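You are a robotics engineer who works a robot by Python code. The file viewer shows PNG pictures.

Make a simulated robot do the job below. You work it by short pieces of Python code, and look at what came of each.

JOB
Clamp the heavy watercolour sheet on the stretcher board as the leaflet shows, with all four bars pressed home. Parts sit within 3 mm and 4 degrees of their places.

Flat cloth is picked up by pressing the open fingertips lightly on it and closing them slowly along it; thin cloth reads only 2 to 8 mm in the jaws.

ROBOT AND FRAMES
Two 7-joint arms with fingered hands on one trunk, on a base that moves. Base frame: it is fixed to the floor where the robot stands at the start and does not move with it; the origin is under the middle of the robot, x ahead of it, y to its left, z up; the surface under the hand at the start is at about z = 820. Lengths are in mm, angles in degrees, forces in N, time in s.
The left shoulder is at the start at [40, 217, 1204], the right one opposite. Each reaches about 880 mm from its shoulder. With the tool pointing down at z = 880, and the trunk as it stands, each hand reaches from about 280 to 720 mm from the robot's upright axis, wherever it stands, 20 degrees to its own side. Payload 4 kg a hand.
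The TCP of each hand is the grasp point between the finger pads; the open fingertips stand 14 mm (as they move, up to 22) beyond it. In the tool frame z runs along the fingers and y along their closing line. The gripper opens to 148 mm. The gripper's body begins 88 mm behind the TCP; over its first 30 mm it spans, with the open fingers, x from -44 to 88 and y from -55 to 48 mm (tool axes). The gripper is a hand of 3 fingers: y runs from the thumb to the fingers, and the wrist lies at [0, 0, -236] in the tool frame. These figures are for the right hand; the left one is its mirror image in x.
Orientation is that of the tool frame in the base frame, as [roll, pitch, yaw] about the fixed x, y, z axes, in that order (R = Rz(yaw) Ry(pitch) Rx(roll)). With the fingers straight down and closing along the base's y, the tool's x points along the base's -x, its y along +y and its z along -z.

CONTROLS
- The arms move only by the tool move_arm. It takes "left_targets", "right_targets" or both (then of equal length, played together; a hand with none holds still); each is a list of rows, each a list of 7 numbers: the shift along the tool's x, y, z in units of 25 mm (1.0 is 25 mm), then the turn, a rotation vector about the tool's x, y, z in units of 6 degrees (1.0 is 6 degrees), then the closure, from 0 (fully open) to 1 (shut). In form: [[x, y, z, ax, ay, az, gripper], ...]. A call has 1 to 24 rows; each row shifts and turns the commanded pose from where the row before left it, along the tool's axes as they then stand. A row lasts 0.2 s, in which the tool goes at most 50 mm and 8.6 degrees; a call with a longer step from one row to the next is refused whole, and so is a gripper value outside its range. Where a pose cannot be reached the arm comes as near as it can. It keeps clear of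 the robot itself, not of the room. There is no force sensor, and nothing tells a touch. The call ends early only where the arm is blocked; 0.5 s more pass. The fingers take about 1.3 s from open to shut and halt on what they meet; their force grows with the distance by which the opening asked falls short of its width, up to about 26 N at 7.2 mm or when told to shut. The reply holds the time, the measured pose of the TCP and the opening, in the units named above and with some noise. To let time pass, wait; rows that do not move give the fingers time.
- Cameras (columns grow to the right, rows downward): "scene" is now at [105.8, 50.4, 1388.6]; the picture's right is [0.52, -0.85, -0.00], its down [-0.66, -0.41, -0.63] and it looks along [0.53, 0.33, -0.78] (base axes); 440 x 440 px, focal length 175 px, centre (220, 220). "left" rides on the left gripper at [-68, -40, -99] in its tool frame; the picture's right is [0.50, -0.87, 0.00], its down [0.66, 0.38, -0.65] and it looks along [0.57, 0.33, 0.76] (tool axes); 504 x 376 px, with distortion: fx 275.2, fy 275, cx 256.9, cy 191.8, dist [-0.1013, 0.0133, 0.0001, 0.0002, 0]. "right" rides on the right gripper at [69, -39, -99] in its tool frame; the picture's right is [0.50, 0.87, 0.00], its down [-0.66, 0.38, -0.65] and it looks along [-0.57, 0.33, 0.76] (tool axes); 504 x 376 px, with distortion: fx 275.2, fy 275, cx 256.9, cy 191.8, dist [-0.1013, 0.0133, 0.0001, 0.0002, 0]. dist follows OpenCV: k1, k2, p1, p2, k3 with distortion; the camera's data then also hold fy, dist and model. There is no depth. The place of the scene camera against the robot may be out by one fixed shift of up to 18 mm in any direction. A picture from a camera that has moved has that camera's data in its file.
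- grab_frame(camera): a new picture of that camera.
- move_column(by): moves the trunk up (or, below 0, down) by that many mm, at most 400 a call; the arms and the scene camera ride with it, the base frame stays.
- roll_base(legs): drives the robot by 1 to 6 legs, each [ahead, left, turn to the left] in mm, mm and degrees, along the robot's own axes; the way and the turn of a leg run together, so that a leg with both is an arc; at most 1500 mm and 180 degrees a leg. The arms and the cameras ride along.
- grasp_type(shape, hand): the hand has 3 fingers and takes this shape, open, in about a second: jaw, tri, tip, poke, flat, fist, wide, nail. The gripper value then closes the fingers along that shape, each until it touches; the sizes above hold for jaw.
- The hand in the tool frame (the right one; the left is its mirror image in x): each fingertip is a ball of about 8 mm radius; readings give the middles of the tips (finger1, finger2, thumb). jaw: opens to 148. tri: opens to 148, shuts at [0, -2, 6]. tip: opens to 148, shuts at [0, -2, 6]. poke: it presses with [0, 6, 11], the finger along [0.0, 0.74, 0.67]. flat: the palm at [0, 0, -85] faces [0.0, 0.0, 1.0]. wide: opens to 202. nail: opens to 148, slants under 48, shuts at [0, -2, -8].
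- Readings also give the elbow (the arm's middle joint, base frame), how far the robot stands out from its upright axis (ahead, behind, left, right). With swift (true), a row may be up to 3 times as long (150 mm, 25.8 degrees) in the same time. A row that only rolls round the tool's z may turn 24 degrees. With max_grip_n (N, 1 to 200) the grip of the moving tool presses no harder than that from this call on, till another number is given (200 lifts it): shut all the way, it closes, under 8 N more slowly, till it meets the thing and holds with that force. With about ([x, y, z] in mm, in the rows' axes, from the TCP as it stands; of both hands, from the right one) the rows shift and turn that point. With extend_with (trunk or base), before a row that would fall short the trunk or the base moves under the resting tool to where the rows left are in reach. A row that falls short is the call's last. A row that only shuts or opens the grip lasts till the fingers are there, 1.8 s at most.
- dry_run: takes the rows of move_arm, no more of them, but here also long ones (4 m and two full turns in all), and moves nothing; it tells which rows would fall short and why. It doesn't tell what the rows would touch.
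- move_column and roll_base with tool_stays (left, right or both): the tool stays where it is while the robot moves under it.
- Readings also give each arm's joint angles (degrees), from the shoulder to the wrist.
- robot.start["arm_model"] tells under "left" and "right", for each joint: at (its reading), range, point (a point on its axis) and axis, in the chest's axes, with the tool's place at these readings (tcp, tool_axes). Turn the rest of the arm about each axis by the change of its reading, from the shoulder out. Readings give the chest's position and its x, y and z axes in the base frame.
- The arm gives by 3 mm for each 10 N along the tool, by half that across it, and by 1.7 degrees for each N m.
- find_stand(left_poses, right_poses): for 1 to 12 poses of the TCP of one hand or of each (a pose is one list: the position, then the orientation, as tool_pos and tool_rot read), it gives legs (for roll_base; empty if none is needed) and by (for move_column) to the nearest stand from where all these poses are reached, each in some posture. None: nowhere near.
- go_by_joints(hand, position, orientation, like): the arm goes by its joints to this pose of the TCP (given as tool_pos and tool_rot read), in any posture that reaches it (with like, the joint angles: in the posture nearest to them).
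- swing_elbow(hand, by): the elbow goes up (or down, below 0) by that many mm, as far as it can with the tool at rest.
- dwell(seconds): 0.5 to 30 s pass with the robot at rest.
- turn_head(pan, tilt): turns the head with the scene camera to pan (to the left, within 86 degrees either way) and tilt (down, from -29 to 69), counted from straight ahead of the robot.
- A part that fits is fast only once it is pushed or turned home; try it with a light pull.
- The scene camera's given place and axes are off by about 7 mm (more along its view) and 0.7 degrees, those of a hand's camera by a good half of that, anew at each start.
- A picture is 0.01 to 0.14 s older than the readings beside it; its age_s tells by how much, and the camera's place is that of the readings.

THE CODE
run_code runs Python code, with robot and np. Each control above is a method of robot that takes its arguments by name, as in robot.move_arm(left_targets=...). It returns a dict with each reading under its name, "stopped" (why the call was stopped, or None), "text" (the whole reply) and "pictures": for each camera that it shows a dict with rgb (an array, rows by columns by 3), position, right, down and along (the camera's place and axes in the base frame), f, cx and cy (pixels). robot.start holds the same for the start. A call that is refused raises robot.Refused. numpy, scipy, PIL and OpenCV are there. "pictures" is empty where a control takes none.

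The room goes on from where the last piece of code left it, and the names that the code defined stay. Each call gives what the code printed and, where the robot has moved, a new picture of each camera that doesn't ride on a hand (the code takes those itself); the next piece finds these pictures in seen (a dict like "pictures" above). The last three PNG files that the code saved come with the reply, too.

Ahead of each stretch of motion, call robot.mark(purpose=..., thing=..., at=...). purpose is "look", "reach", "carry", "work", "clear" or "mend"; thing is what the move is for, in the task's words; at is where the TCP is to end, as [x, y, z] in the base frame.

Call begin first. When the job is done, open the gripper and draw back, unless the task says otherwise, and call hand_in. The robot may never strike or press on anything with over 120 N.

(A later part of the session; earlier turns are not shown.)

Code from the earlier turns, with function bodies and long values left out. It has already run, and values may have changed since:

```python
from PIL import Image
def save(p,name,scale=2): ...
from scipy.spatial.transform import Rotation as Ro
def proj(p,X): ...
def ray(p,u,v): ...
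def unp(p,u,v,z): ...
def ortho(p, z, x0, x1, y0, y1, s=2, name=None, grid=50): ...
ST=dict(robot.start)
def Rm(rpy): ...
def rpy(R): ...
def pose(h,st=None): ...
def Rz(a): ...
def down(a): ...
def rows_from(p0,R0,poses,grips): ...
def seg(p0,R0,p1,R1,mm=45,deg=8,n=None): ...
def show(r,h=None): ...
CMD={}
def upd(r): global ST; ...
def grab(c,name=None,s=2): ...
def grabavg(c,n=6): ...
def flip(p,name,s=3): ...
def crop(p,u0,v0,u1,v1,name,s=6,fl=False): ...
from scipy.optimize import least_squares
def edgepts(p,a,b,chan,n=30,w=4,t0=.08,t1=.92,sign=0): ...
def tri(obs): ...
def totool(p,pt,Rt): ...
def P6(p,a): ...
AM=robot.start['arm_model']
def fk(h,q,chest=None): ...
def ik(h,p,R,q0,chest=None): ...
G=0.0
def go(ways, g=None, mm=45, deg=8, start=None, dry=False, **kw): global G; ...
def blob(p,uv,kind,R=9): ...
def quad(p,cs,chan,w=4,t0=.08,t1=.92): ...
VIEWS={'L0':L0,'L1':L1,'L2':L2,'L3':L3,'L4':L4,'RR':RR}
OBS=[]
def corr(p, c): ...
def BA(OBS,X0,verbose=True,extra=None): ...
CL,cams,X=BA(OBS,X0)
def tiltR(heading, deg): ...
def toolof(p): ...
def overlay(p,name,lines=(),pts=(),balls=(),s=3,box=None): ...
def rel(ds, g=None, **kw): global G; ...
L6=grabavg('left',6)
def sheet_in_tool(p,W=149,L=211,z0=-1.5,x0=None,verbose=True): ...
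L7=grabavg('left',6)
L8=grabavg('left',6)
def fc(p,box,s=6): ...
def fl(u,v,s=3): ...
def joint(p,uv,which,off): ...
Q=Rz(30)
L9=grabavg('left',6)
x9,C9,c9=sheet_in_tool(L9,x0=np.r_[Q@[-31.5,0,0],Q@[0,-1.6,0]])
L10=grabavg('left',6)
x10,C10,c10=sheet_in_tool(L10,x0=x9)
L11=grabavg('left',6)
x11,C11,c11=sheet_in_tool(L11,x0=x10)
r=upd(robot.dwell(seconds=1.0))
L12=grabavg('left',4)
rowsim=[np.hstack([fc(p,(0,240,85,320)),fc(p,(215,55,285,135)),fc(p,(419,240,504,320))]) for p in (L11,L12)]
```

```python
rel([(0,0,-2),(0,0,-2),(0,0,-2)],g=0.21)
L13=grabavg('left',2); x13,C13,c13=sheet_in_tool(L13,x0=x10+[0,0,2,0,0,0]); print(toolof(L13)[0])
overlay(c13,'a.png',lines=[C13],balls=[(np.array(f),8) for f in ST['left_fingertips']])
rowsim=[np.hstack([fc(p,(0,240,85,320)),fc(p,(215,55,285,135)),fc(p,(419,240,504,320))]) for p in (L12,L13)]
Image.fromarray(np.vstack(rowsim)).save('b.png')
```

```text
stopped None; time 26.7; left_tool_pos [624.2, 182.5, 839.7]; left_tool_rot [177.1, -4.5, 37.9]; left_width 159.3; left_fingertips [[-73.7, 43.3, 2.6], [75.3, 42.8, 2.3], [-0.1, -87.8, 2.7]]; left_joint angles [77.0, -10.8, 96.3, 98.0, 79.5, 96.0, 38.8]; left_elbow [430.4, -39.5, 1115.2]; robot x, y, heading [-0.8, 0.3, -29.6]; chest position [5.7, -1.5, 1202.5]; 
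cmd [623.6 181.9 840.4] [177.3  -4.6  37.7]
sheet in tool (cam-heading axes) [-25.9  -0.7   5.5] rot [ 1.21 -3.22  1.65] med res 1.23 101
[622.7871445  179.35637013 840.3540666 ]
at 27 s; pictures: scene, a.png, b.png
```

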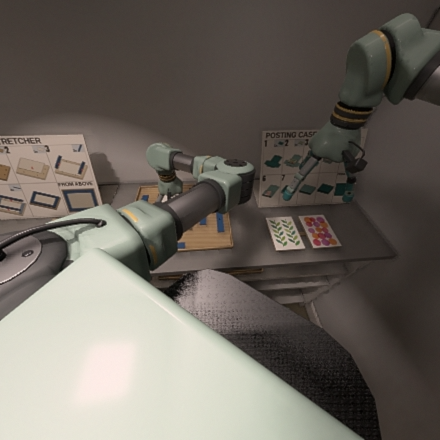

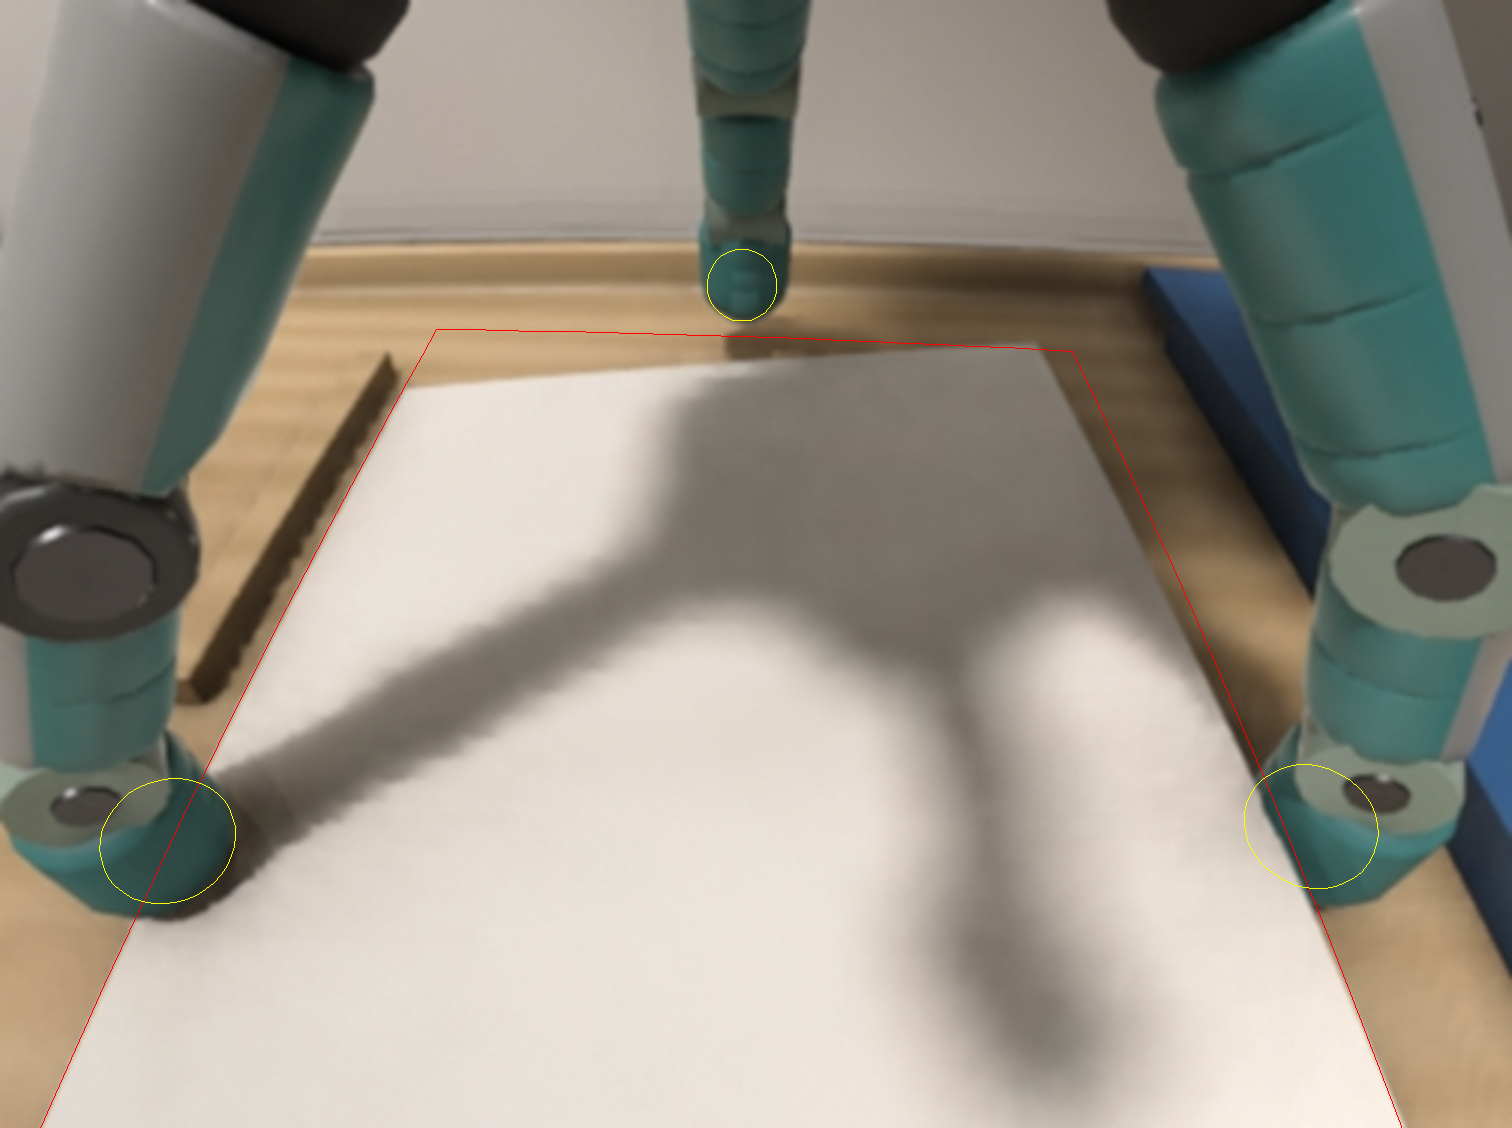

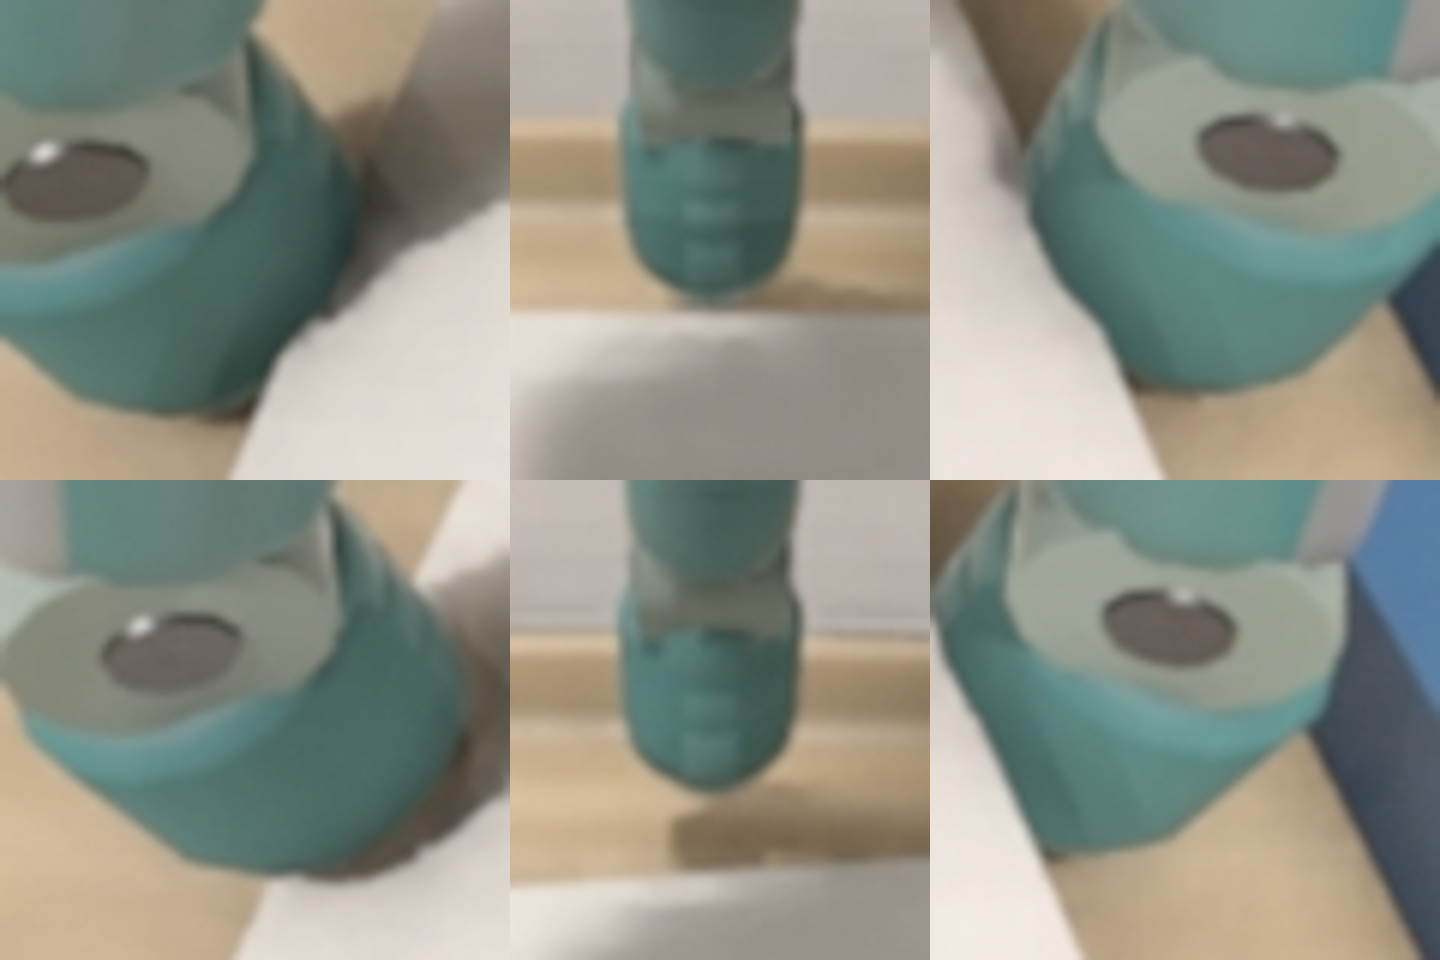

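```python
def sheet_from_pts(p,uvs,W=149,L=211):
    # uvs: left-near pt, far-left corner, far-right corner, right-near pt
    c=totool(corr(p,CL),*toolof(p)); ds=[ray(c,*q) for q in uvs]
    def cs(x):
        R=Q@Ro.from_rotvec(x[3:],degrees=True).as_matrix()
        return np.array([x[:3]+R@np.array(k) for k in [(-L/2,-W/2,0),(L/2,-W/2,0),(L/2,W/2,0),(-L/2,W/2,0)]])
    def f(x):
        C=cs(x); N=[np.cross(C[i]-c['position'],C[i+1]-c['position']) for i in range(3)]; N=[n/np.linalg.norm(n) for n in N]
        return [275*N[i]@ds[i+k] for i in range(3) for k in (0,1)]
    return least_squares(f,x10).x
x13=sheet_from_pts(L13,[fl(40,1125),fl(405,388),fl(1034,342),fl(1403,1125)])
x13,C13,c13=sheet_in_tool(L13,x0=x13)
n13=np.cross(C13[1]-C13[0],C13[2]-C13[1]); n13/=np.linalg.norm(n13)
Rs=Q@Ro.from_rotvec(x13[3:],degrees=True).as_matrix()
for f in ST['left_fingertips']: print((Rs.T@(np.array(f)-x13[:3])).round(1))
t,R=toolof(L13); print((t+C13@R.T).round(1))
overlay(c13,'a.png',lines=[C13],balls=[(np.array(f),8) for f in ST['left_fingertips']])
```

```text
sheet in tool (cam-heading axes) [-30.   -7.6   6. ] rot [-4.79 -5.17 -0.08] med res 0.05 101
[-12.2  81.9   4.6]
[115.8   7.9 -13.6]
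[-14.4 -67.9  -7.7]
[[497.9  95.5 838. ]
 [707.  123.3 838.3]
 [687.5 270.4 825.2]
 [478.3 242.6 824.9]]
at 27 s; pictures: a.png
```

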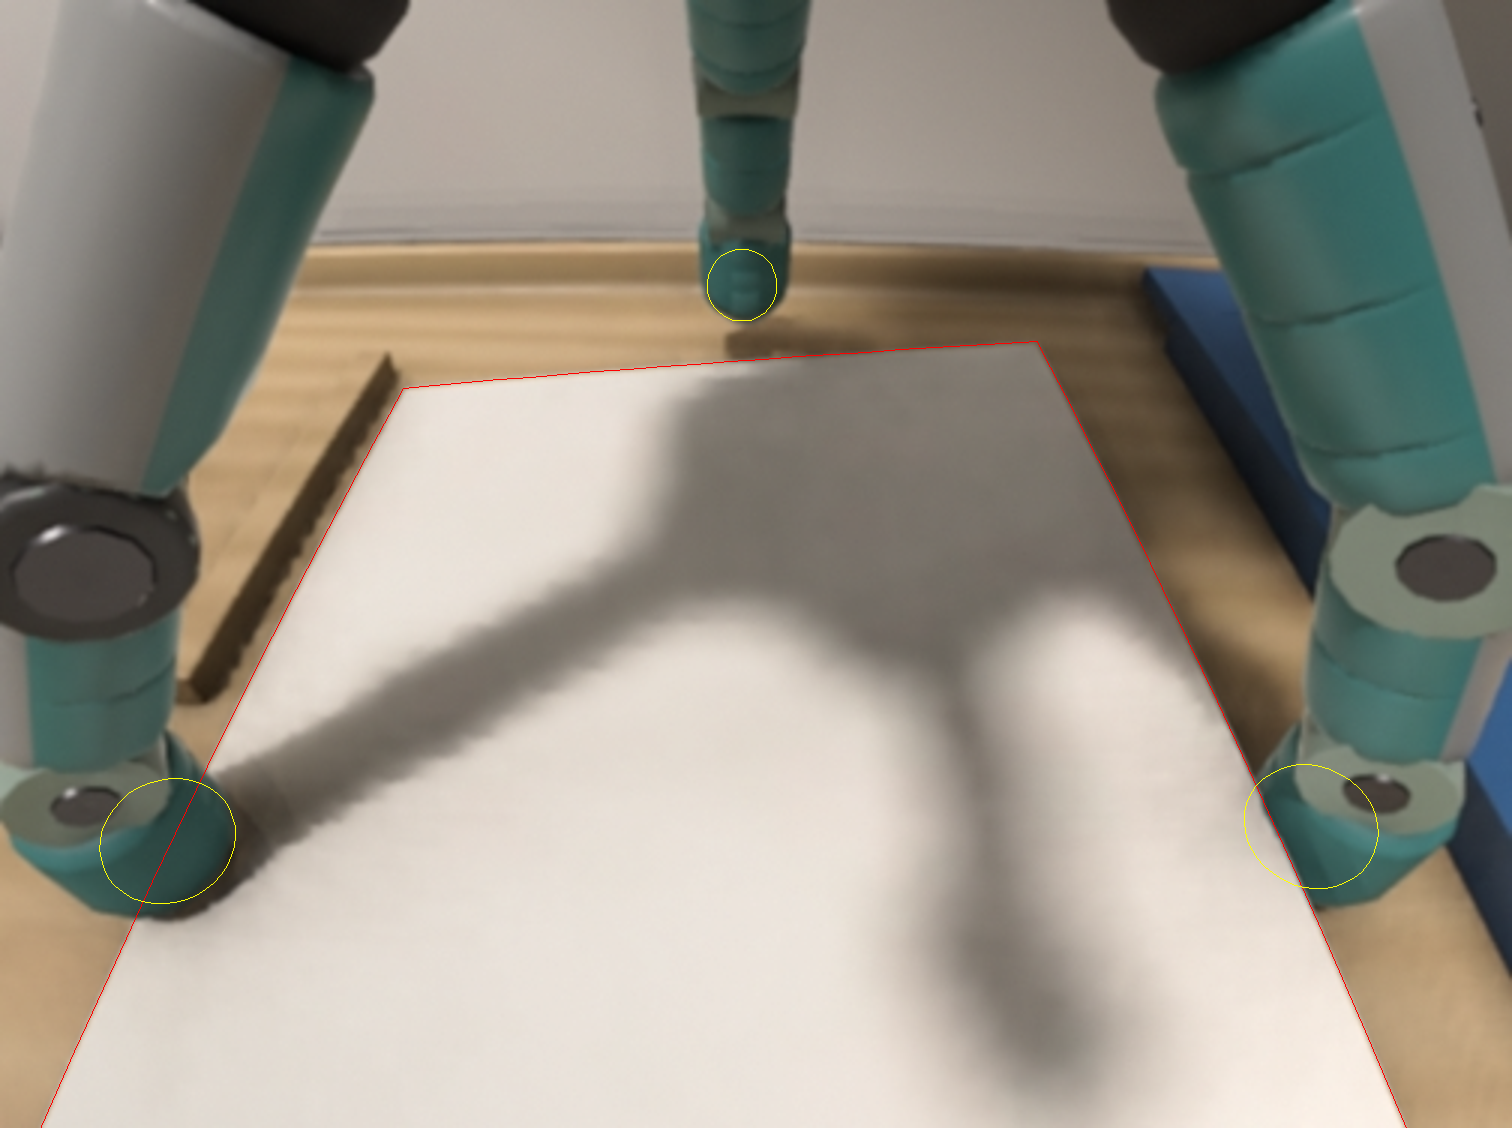

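```python
def incl(hd,th,roll=0):
    # tool z along heading hd, th degrees below level; thumb on top (tool y downward)
    h=np.radians(hd);t=np.radians(th)
    z=np.array([np.cos(h)*np.cos(t),np.sin(h)*np.cos(t),-np.sin(t)]); y=np.array([-np.cos(h)*np.sin(t),-np.sin(h)*np.sin(t),-np.cos(t)])
    return np.array([np.cross(y,z),y,z]).T@Rz(roll)
def fk(h,q,chest=None,A=None):
    m=AM[h]; R=np.eye(3); t=np.zeros(3); pts=[]
    for i in range(7):
        ax=np.array(m['axis'][i]); pt=np.array(m['point'][i])
        pts.append(R@pt+t)
        Ri=Ro.from_rotvec(ax/np.linalg.norm(ax)*np.radians(q[i]-m['at'][i])).as_matrix()
        t=R@(pt-Ri@pt)+t; R=R@Ri
    c=np.array(ST['chest position']) if chest is None else np.array(chest)
    A=np.array(ST['chest axes']).T if A is None else A
    return c+A@(R@np.array(m['tcp'])+t), A@R@np.array(m['tool_axes']).T, [c+A@x for x in pts]
print(fk('left',ST['left_joint angles'])[0],ST['left_tool_pos'])
rg=np.array(AM['left']['range'])
def ik2(p,R,q0,chest=None,A=None,wreg=0.02):
    def f(q):
        pp,RR_,_=fk('left',q,chest,A)
        return np.r_[pp-p,Ro.from_matrix(R.T@RR_).as_rotvec(degrees=True)*5,wreg*(q-q0)]
    s=least_squares(f,np.clip(q0,rg[:,0]+.1,rg[:,1]-.1),bounds=(rg[:,0],rg[:,1]),max_nfev=60); return s.x,np.linalg.norm(s.fun[:6])
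rng=np.random.default_rng(0)
qn=np.array(ST['left_joint angles'])
for nm,p,R in [('A pick',(602,109,838),incl(97,40)),('A place',(366,500,860),incl(7,35)),('B pick',(495,120,838),incl(7,40)),('B place',(450,405,860),incl(97,35))]:
    print(nm); out=[]
    for k in range(14):
        q,e=ik2(np.array(p,float),R,qn if k==0 else rng.uniform(rg[:,0],rg[:,1]))
        if e<2: print('  ','near' if k==0 else '    ',q.round(),fk('left',q)[2][3].round())
```

```text
[619.02848172 183.21328392 843.9989316 ] [624.2, 182.5, 839.7]
A pick
   near [ 60. -23.  71.  64.  36. 102.  63.] [ 349.  -83. 1036.]
        [  87.  -18.  133.   64. -148.  -74.  -38.] [ 404.  -83. 1162.]
        [  77.  -23.  109.   64. -121.  -81.  -49.] [ 377.  -98. 1116.]
        [  76.   29. -106.   64. -164.  146.  105.] [ 496.  145. 1113.]
        [  60.  -23.   71.   64.  -81. -102.  -54.] [ 349.  -83. 1036.]
        [  45.  -11.   30.   64.  -27. -139.  -35.] [351. -15. 966.]
        [  79.   28. -113.   64.  133. -139.   38.] [ 499.  139. 1126.]
A place
   near [   8.   12.  122.  122.  164.  151. -124.] [219. 240. 852.]
        [170.  81.  72. 122.  85. 108. 141.] [ 318.  488. 1234.]
        [ -14.    2.  104.  122.   95. -108.  172.] [ 78. 256. 853.]
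        [  72.  132. -147.  122.  -54.  -47.  -18.] [  80.  527. 1253.]
        [  10.   14.  124.  122.  155.  159. -134.] [236. 242. 857.]
        [ 131.   81.  106.  122.  -18. -118.   39.] [ 345.  473. 1216.]
        [  12.   14.  125.  122.  118. -164. -171.] [245. 243. 859.]
        [  83.   74.  142.  122.    2. -139.   62.] [ 389.  437. 1170.]
        [ 170.   81.   72.  122.  -26. -108.   30.] [ 318.  488. 1234.]
        [  12.   14.  125.  122.  149.  164. -140.] [245. 242. 860.]
B pick
        [  37.   58.  -85.  141.   51. -141.  -12.] [ 403.  360. 1032.]
        [  51.   58. -102.  141.  125.  141.   68.] [ 430.  343. 1060.]
        [  29.   58.  -75.  141.   48. -140.  -19.] [ 384.  368. 1014.]
        [  -6.  -23.   25.  141.    8.  -87. -159.] [ 71.  58. 861.]
B place
   near [ 47. -16.  85. 117.  81.  64.  22.] [336. -28. 963.]
        [ 89.  -2. 134. 117. 154.  -3. -36.] [ 465.   -2. 1173.]
        [ 45.  78. -81. 117. 164. 161.  99.] [ 381.  438. 1133.]
        [ 72. -13. 113. 117.  81.  28.  30.] [ 411.  -46. 1078.]
        [ 46. -16.  83. 117.  81.  66.  22.] [333. -25. 959.]
        [ 56. -17.  95. 117.  81.  52.  24.] [ 362.  -43. 1001.]
        [  92.   74. -139.  117. -164.  132.  131.] [ 417.  410. 1186.]
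        [ 89.  -1. 134. 117. -39.   4. 153.] [ 466.    0. 1175.]
at 27 s; pictures: none, as the robot has not moved
```

```python
p0,R0=pose('left')
def dry(ways,start=None):
    p,R=start or pose('left'); ps=[(np.array(w[0],float),w[1]) for w in ways]
    rows=rows_from(p,R,ps,[G]*len(ps)); print(robot.dry_run(left_targets=rows)['text'])
ways=[(p0+[0,0,50],R0),((603,115,885),incl(97.6,40)),((603,112,838),incl(97.6,40)),((597,150,920),incl(97.6,40)),((597,150,990),incl(97.6,45)),((500,350,1010),incl(60,60)),((440,508,1000),incl(7,60)),((440,508,970),incl(7,60)),((360,499,850),incl(7,60))]
dry(ways)
q=qn.copy()
pp,RRp=p0,R0
for w in ways:
    for a,b in seg(pp,RRp,np.array(w[0],float),w[1],mm=80,deg=15): q,e=ik2(a,b,q)
    pp,RRp=np.array(w[0],float),w[1]; print(q.round(),round(e,1),fk('left',q)[2][3].round())
```

```text
every row is in reach
left fingertips at the last pose, as now bent (base frame): [[316.0, 568.0, 826.0], [333.0, 420.0, 827.0], [437.0, 508.0, 893.0]]
[ 83. -11.  95.  99.  73.  98.  38.] 0.0 [ 437.  -43. 1153.]
[ 59. -23.  62.  70.  36. 110.  51.] 0.0 [ 348.  -84. 1038.]
[ 56. -21.  61.  63.  40. 110.  58.] 0.0 [ 349.  -69. 1017.]
[ 59. -23.  60.  80.  37. 108.  42.] 0.0 [ 349.  -85. 1040.]
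[ 66. -23.  58.  86.  34. 114.  28.] 0.0 [ 363.  -94. 1077.]
[ 75.  -6.  74. 135.  76. 105. -68.] 0.0 [ 447.  -13. 1115.]
[ 107.   41.   90.  122.   71.  114. -166.] 0.0 [ 484.  277. 1276.]
[ 103.   42.   96.  122.   76.  112. -167.] 0.0 [ 486.  282. 1257.]
[  84.   50.  121.  120.   90.  108. -172.] 35.4 [ 472.  322. 1165.]
at 27 s; pictures: scene
```

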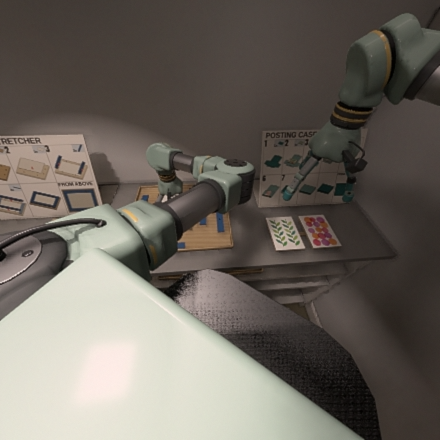

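```python
robot.mark(purpose='mend',thing='watercolour sheet',at=[605,112,872])
pc,Rc=CMD['left']
Rs_=incl(97.6,40)
G=0.21
r=go([(pc+[0,0,1.5],Rc,0.10),(pc+[0,0,14],Rc,0.10),(pc+[0,0,60],Rc,0.15),((607,100,882),Rs_,0.73)],start=(pc,Rc),mm=30)
L14=grabavg('left',4); flip(L14,'a.png',3)
```

```text
stopped None; time 30.9; left_tool_pos [607.2, 99.4, 882.2]; left_tool_rot [-129.8, -0.3, 7.7]; left_width 56.9; left_fingertips [[-31.4, 18.2, 5.2], [30.6, 18.2, 4.7], [-0.2, -35.3, 5.5]]; left_joint angles [49.8, -15.7, 36.8, 68.0, 39.4, 135.8, 35.6]; left_elbow [351.2, -44.6, 994.6]; robot x, y, heading [-0.8, 0.3, -29.6]; chest position [5.6, -2.4, 1205.6];
at 31 s; pictures: scene, a.png
```

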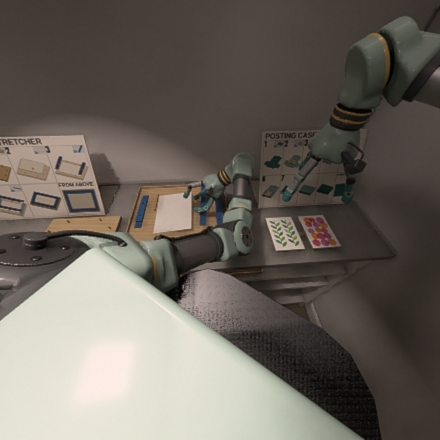

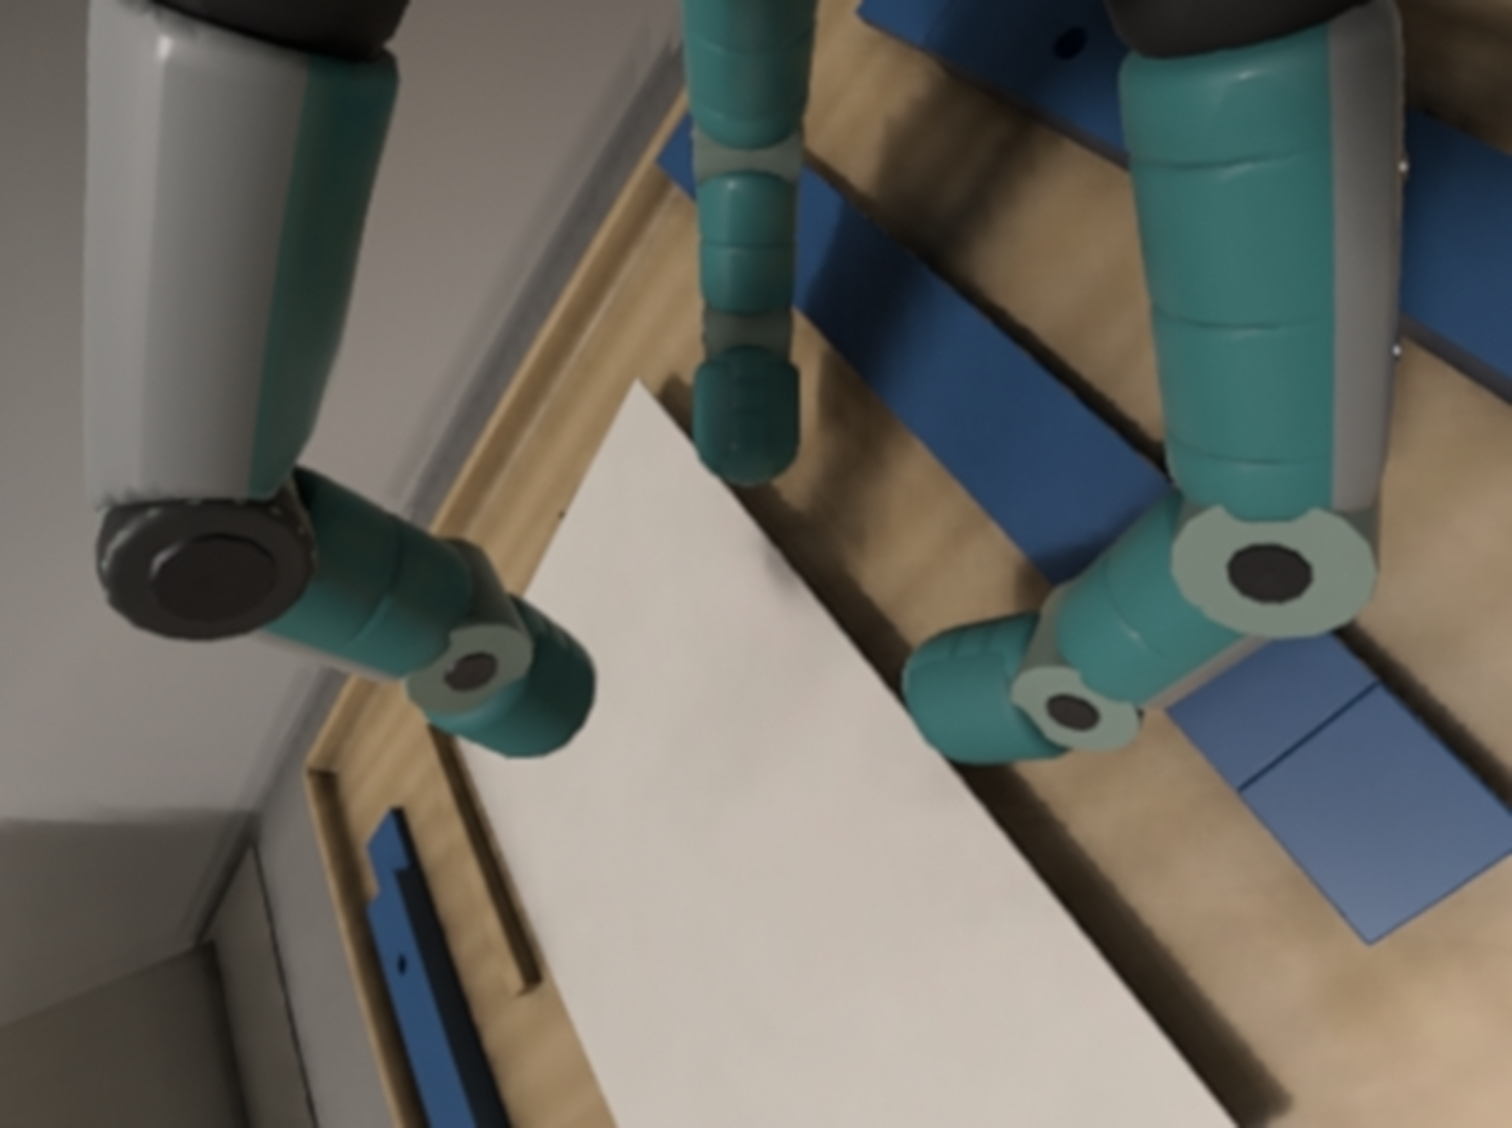

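```python
SW,SL=148.5,210.5
def sheet_corners(x):
    R=Ro.from_rotvec(x[3:],degrees=True).as_matrix()
    return np.array([x[:3]+R@np.array(k) for k in [(-SL/2,-SW/2,0),(SL/2,-SW/2,0),(SL/2,SW/2,0),(-SL/2,SW/2,0)]])
def sheet_edges(c,C,w):
    rgb=c['rgb'].astype(float); ch=rgb[...,2]/(rgb[...,0]+1.); E=[]
    cen=C.mean(0)
    for i in range(4):
        A,Bb=C[i],C[(i+1)%4]; d=(Bb-A)/np.linalg.norm(Bb-A); inn=cen-(A+Bb)/2; inn/=np.linalg.norm(inn)
        for t in np.linspace(.02,.98,70):
            a=A+(Bb-A)*t; ua,ub=proj(c,a-d),proj(c,a+d)
            if not(np.isfinite(ua).all() and np.isfinite(ub).all() and 8<ua[0]<495 and 8<ua[1]<368): continue
            e=edgepts(c,ua,ub,ch,n=1,w=w,t0=.5,t1=.5)
            if not len(e): continue
            tt=(ub-ua)/np.linalg.norm(ub-ua); nn=np.array([-tt[1],tt[0]]); nn*=np.sign(nn@(proj(c,a+inn*2)-proj(c,a)))
            g=lambda q: rgb[int(np.clip(round(q[1]),0,375)),int(np.clip(round(q[0]),0,503))]
            ci,co=g(e[0]+3*nn),g(e[0]-3*nn)
            if 0.8<ci[2]/(ci[0]+1)<1.02 and ci[0]>ci[1] and co[2]/(co[0]+1)<0.78: E.append((i,ray(c,*e[0])))
    return E
def fit_sheet(cams,x,ws=(9,5,3),prior=None):
    for w in ws:
        C=sheet_corners(x); Es=[sheet_edges(c,C,w) for c in cams]
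        def f(y):
            C=sheet_corners(y); r=[]
            for c,E in zip(cams,Es):
                N=[np.cross(C[i]-c['position'],C[(i+1)%4]-c['position']) for i in range(4)]; N=[n/np.linalg.norm(n) for n in N]
                r+=[275*N[i]@d for i,d in E]
            return np.r_[r,(y-x)*0.02,prior(y) if prior else []]
        s=least_squares(f,x,loss='cauchy',f_scale=.4); x=s.x
    print('edges',[[sum(i==k for i,_ in E) for k in range(4)] for E in Es],'res',np.median(np.abs(s.fun)).round(2)); print(sheet_corners(x).round(1),x.round(2))
    return x
c14=corr(L14,CL)
xs=np.r_[592.7,183,831.6,(Ro.from_euler('z',7.6,degrees=True)*Ro.from_euler('x',-5,degrees=True)).as_rotvec(degrees=True)]
xs=fit_sheet([c14],xs)
t,R=toolof(L14)
overlay(c14,'a.png',lines=[sheet_corners(xs)[[0,1,2,3,0]]],balls=[(t+R@np.array(f),8) for f in ST['left_fingertips']],pts=[X['L1n'],X['L2f'],X['S1f']])
print('DIP',joint(L14,fl(471,671),'th',8),joint(L14,fl(1073,712),'f1',8),'PIP',joint(L14,fl(1270,574),'f1',8))
print(t,[(t+R@np.array(f)).round(1) for f in ST['left_fingertips']])
```

```text
edges [[46, 38, 29, 0]] res 0.06
[[485.8  93.1 839.5]
 [694.7 117.6 848. ]
 [678.1 264.3 831.8]
 [469.2 239.8 823.3]] [581.96 178.71 835.67  -6.13  -2.66   6.56]
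DIP (np.float64(43.3), np.float64(-15.4)) (np.float64(50.2), np.float64(-11.4)) PIP (np.float64(59.0), np.float64(-43.2))
[606.68959438  97.22670537 881.61220952] [array([576.7,  85.4, 864.2]), array([638.2,  93.4, 864.8]), array([602.8, 123.8, 905.2])]
at 31 s; pictures: a.png
```

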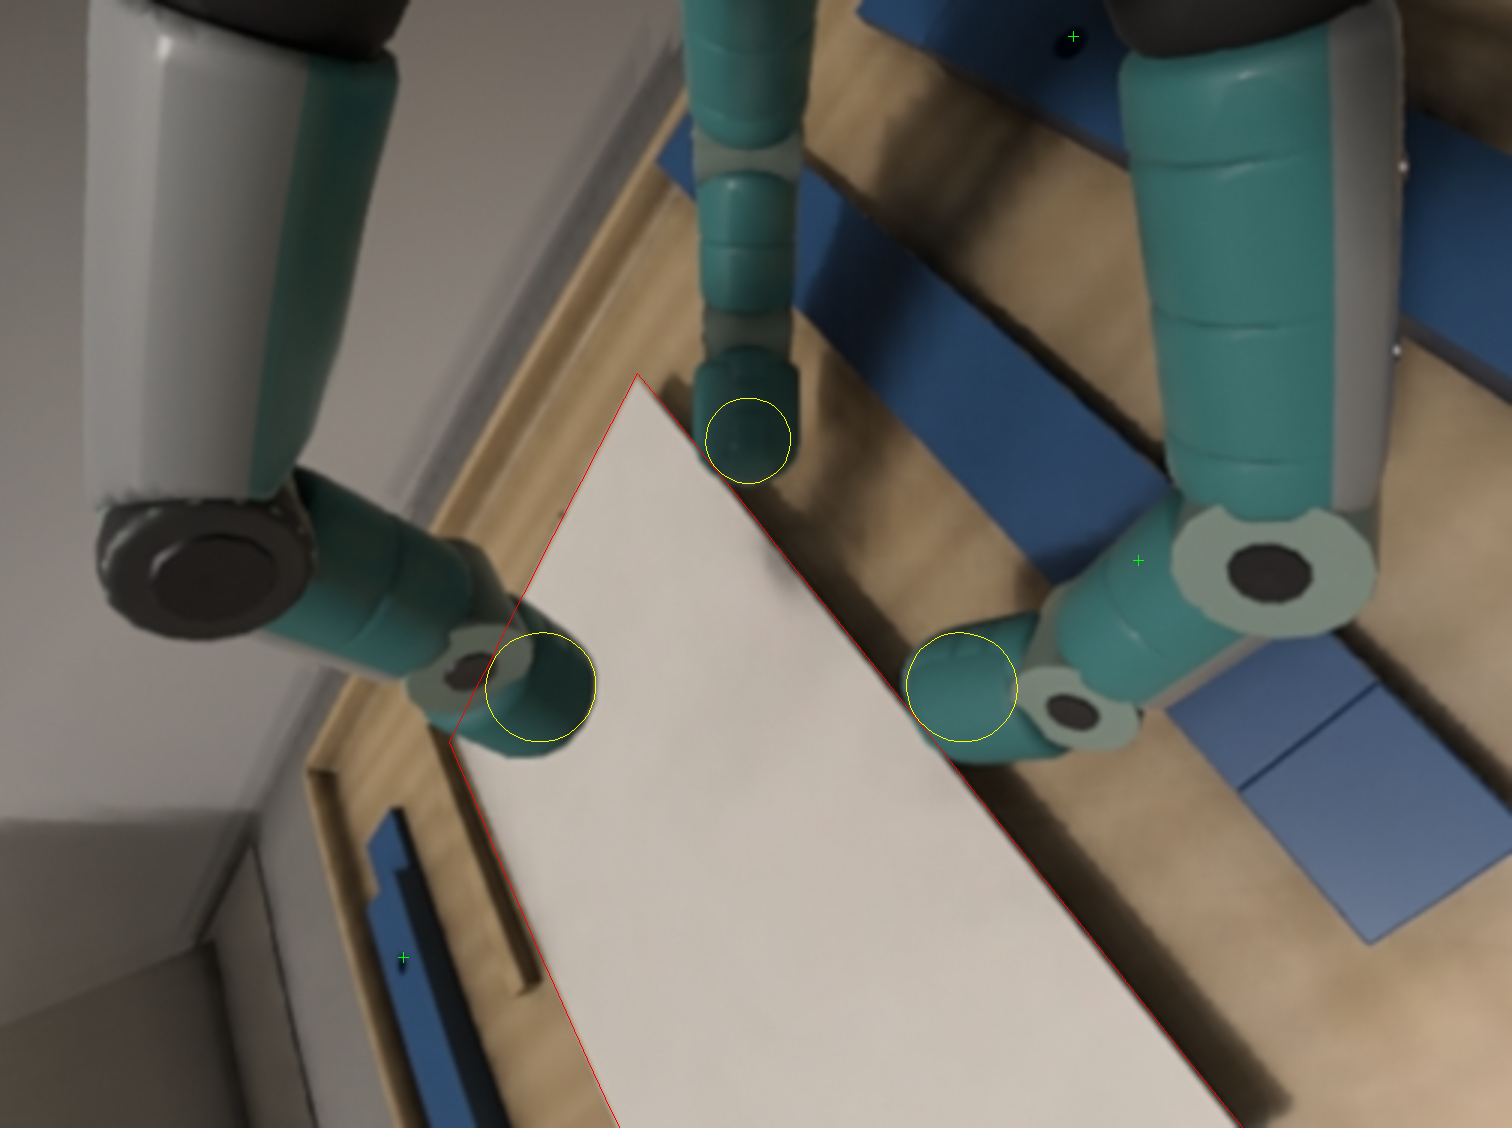

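```python
VIEWS['L14']=L14
OBS+= [('L14','L2f',np.array(fl(1070,43))),('L14','S1f',np.array(fl(402,963.5)))]
for nm,p in (('L6',L6),('L8',L8),('L9',L9),('L10',L10)):
    VIEWS[nm]=p; s=proj(corr(p,CL),X['L1f']); b=blob(p,s,'hole',R=7); print(nm,s,b)
    if b is not None and nm!='L10': OBS.append((nm,'L1f',b))
CL,cams,X=BA(OBS,X)
S14=grabavg('scene',10); crop(S14,120,170,260,260,'b.png',10)
```

```text
L6 [ 81.56059315 268.46084753] [ 80.87147399 268.95312139]
L8 [ 98.35958661 233.04255232] [ 99.33780476 232.69082159]
L9 [ 71.89726666 253.96238231] [ 71.96765598 253.04855303]
L10 [ 73.41334492 251.08622525] None
left [ 1.57 -1.81 -2.45 -0.19 -0.09  0.05] [0.77 1.13 1.09 0.18 0.13 0.11] right [ 0.97  1.83  3.09 -0.15  0.32 -0.26]
L1f [702.3  67.2 835.4] [1.3 0.9 1. ]
L1n [582.7  59.2 835.5] [1.  0.9 1. ]
L2f [669.9   1.1 835.5] [1.2 1.  1. ]
L2n [549.9 -11.2 835.5] [1.1 1.1 1. ]
S1f [627.3 325.1 835.6] [0.8 0.8 1. ]
S1n [558.  317.  835.5] [0.8 0.7 1. ]
S2r [420.8 167.5 835.5] [0.9 1.1 1. ]
pFl [506.9 577.2 844.4] [0.8 0.7 1.2]
pFr [521.2 457.8 844.4] [0.7 0.7 1.2]
pLf [458.6 621.3 844.4] [0.8 0.8 1.2]
pLn [389.3 613.4 844.4] [0.7 0.7 1.2]
pNl [351.9 559.7 844.4] [0.6 0.6 1.2]
pNr [366.1 439.9 844.4] [0.6 0.6 1.2]
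pRf [484.2 404.2 844.4] [0.7 0.6 1.2]
pRn [414.5 396.  844.4] [0.7 0.7 1.2]
sh0 [500.6  89.3 825.3] [0.9 0.9 1.3]
sh1 [482.6 237.  824.4] [0.7 0.7 1.5]
sh2 [691.8 263.3 838.2] [1.4 0.9 1.4]
sh3 [709.8 114.5 838.9] [1.4 0.9 1.3]
rms 0.07732239002878562 []
at 31 s; pictures: b.png
```

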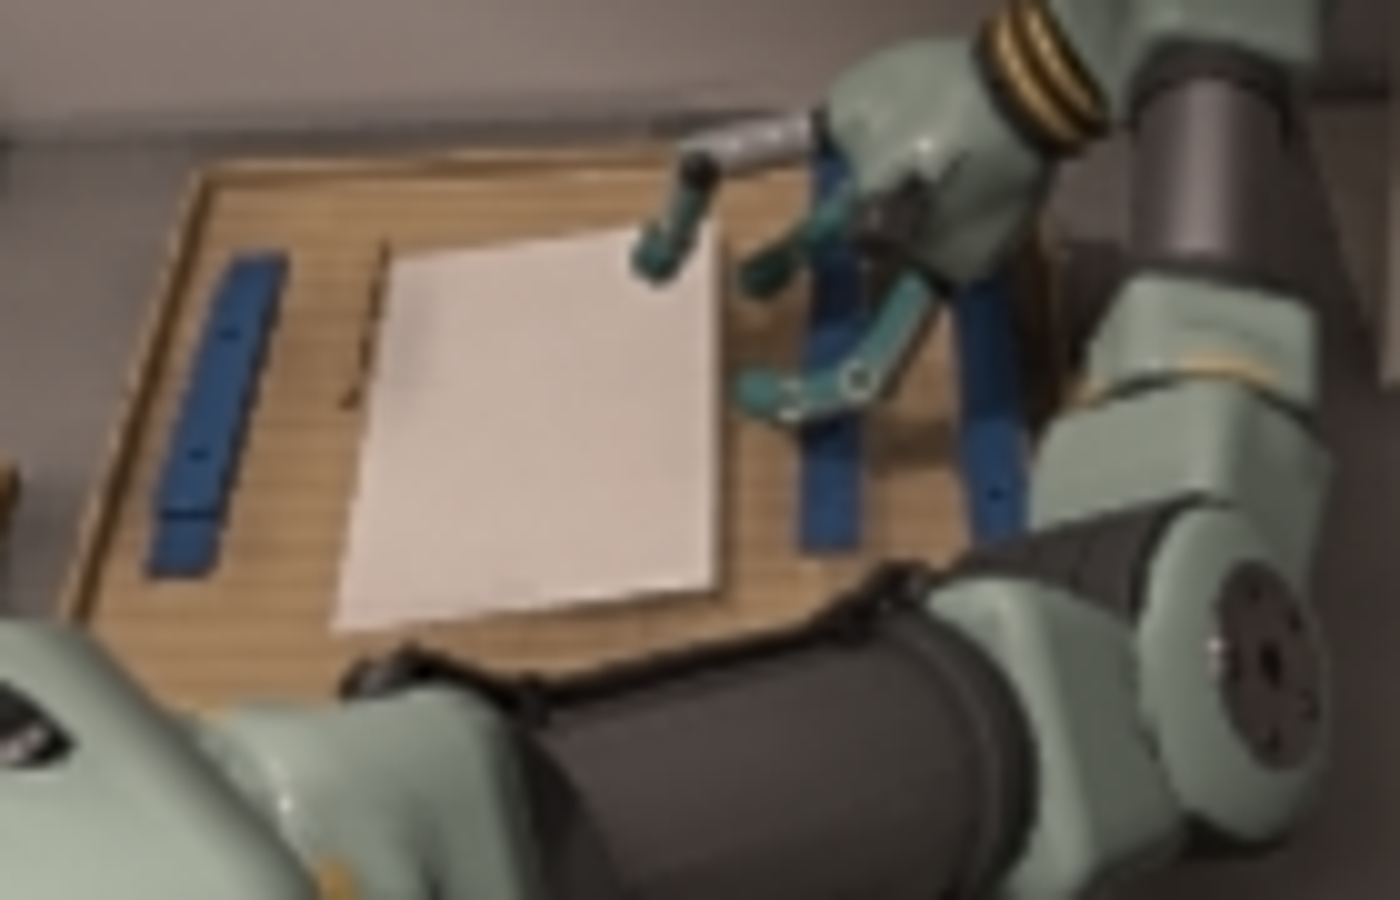

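```python
c14=corr(L14,CL)
xs=np.r_[592.7,183,832.6,(Ro.from_euler('z',7.6,degrees=True)*Ro.from_euler('x',-5,degrees=True)).as_rotvec(degrees=True)]
xs=fit_sheet([c14],xs,prior=lambda y:(sheet_corners(y)[2:,2]-825.5)*5)
overlay(c14,'a.png',lines=[sheet_corners(xs)[[0,1,2,3,0]]],pts=[X['L1n'],X['L2f'],X['S1f']])
print('rib', unp(c14,*fl(541,980),824),unp(c14,*fl(529,991),831))
```

```text
edges [[49, 40, 42, 0]] res 0.12
[[498.3  94.5 839.5]
 [706.8 123.3 838.3]
 [686.5 269.9 825.5]
 [478.  241.1 826.8]] [592.38 182.21 832.51  -4.94  -0.     7.88]
rib [595.83161602 265.94726629 824.        ] [593.01686979 263.01668522 831.        ]
at 31 s; pictures: a.png
```

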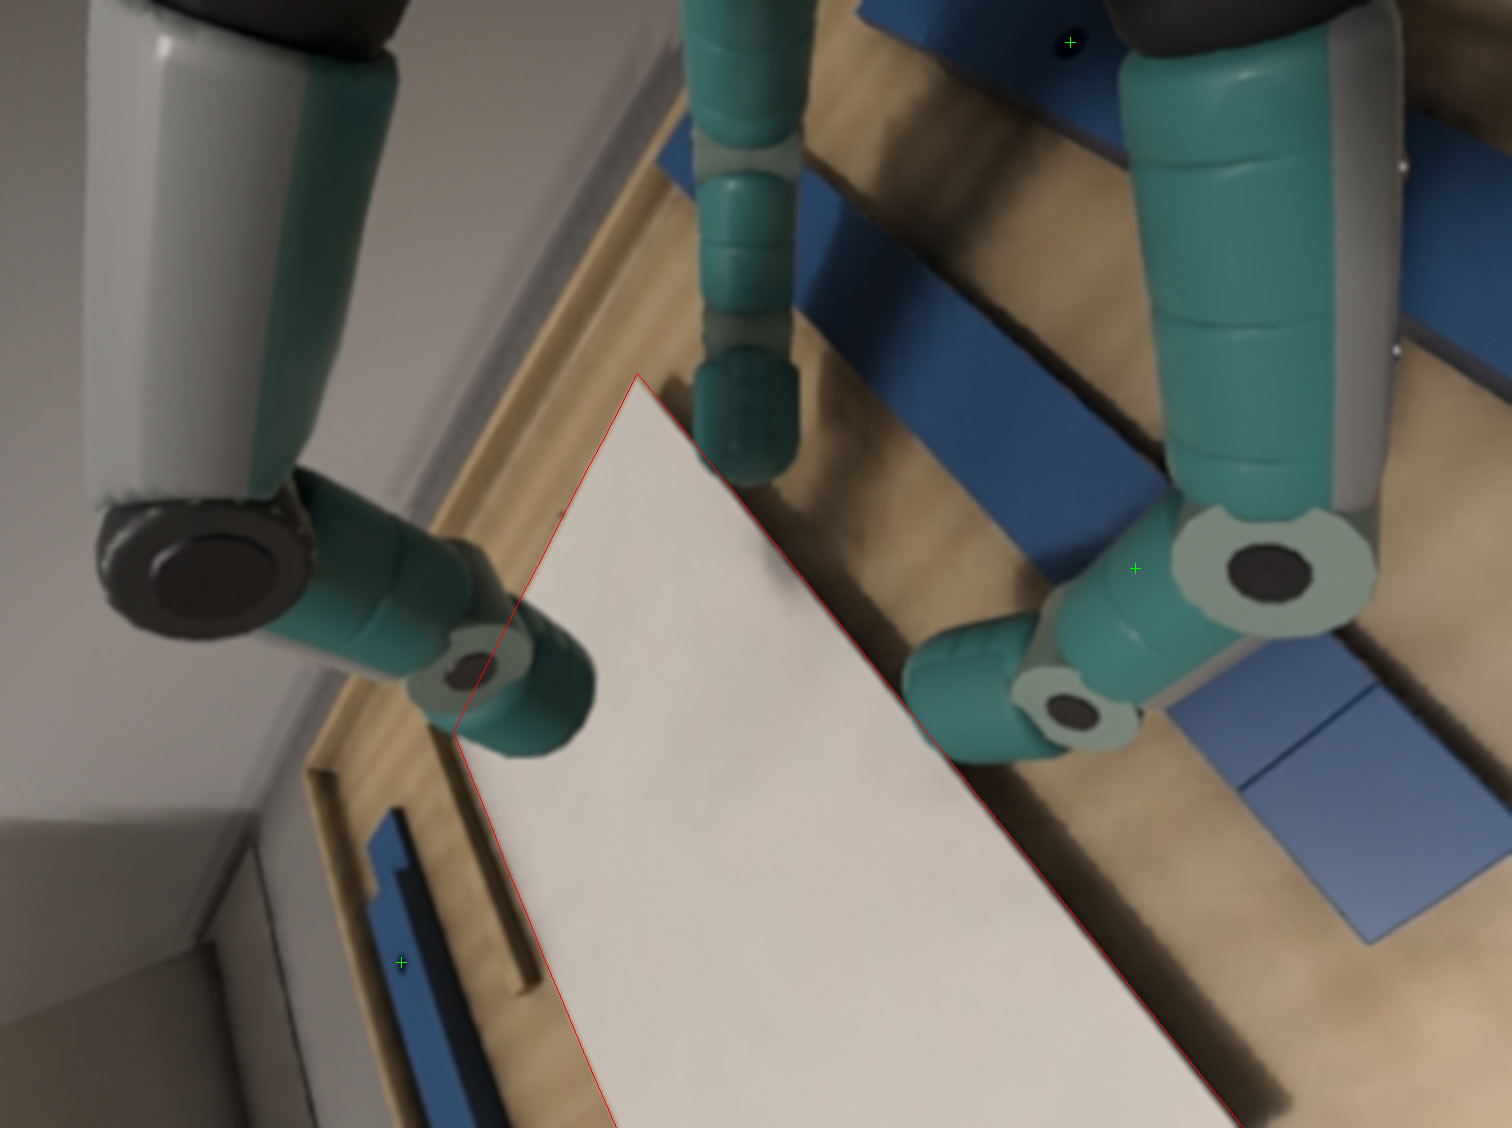

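```python
hdg=7.6; U=np.array([np.cos(np.radians(hdg)),np.sin(np.radians(hdg)),0]); V=np.array([-U[1],U[0],0]); Z=np.array([0,0,1.])
E0=np.array([602.5,108.9,824.])+6*U
def scoop(lam,h,th,tip=(0,18.2,5)):
    R=incl(90+hdg,th); return (E0+lam*V+h*Z-R@np.array(tip),R)
st=toolof(L14)
print((st[0]+st[1]@[0,18.2,5]-E0)@np.array([U,V,Z]).T)
w1=[scoop(-12,32,47),scoop(-10.5,20,50),scoop(-9.5,13,50),scoop(-7.5,9.2,50)]
go(w1+[scoop(2.2,8.7,50),scoop(16,42,42),scoop(41,71,40)],start=st,dry=True)
go(w1,start=st,mm=12)
L15=grabavg('left',4); t,R=toolof(L15); c15=corr(L15,CL)
print([((t+R@np.array(f)-E0)@np.array([U,V,Z]).T).round(1) for f in ST['left_fingertips']])
overlay(c15,'a.png',lines=[sheet_corners(xs)[[0,1,2,3,0]]],balls=[(t+R@np.array(f),8) for f in ST['left_fingertips']],pts=[X['L1n'],X['L2f'],X['S1f']])
```

```text
[ -3.2983581  -19.94872487  40.43610951]
7 every row is in reach
left fingertips at the last pose, as now bent (base frame): [[572.0, 149.0, 895.0], [633.0, 157.0, 895.0], [599.0, 187.0, 936.0]]
stopped None; time 32.8; left_tool_pos [607.8, 114.3, 850.6]; left_tool_rot [-140.5, -0.1, 7.6]; left_width 53.3; left_fingertips [[-30.7, 17.0, 6.2], [30.3, 16.9, 5.9], [-0.2, -35.4, 6.1]]; left_joint angles [46.8, -13.7, 37.9, 75.1, 52.3, 133.8, 33.2]; left_elbow [350.9, -30.1, 980.1]; robot x, y, heading [-0.8, 0.2, -29.6]; chest position [6.4, -3.2, 1205.9]; 
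[array([-31. ,  -5.6,  10.3]), array([30. , -5.7, 10.7]), array([-0.6, 34.7, 43.9])]
at 33 s; pictures: scene, a.png
```

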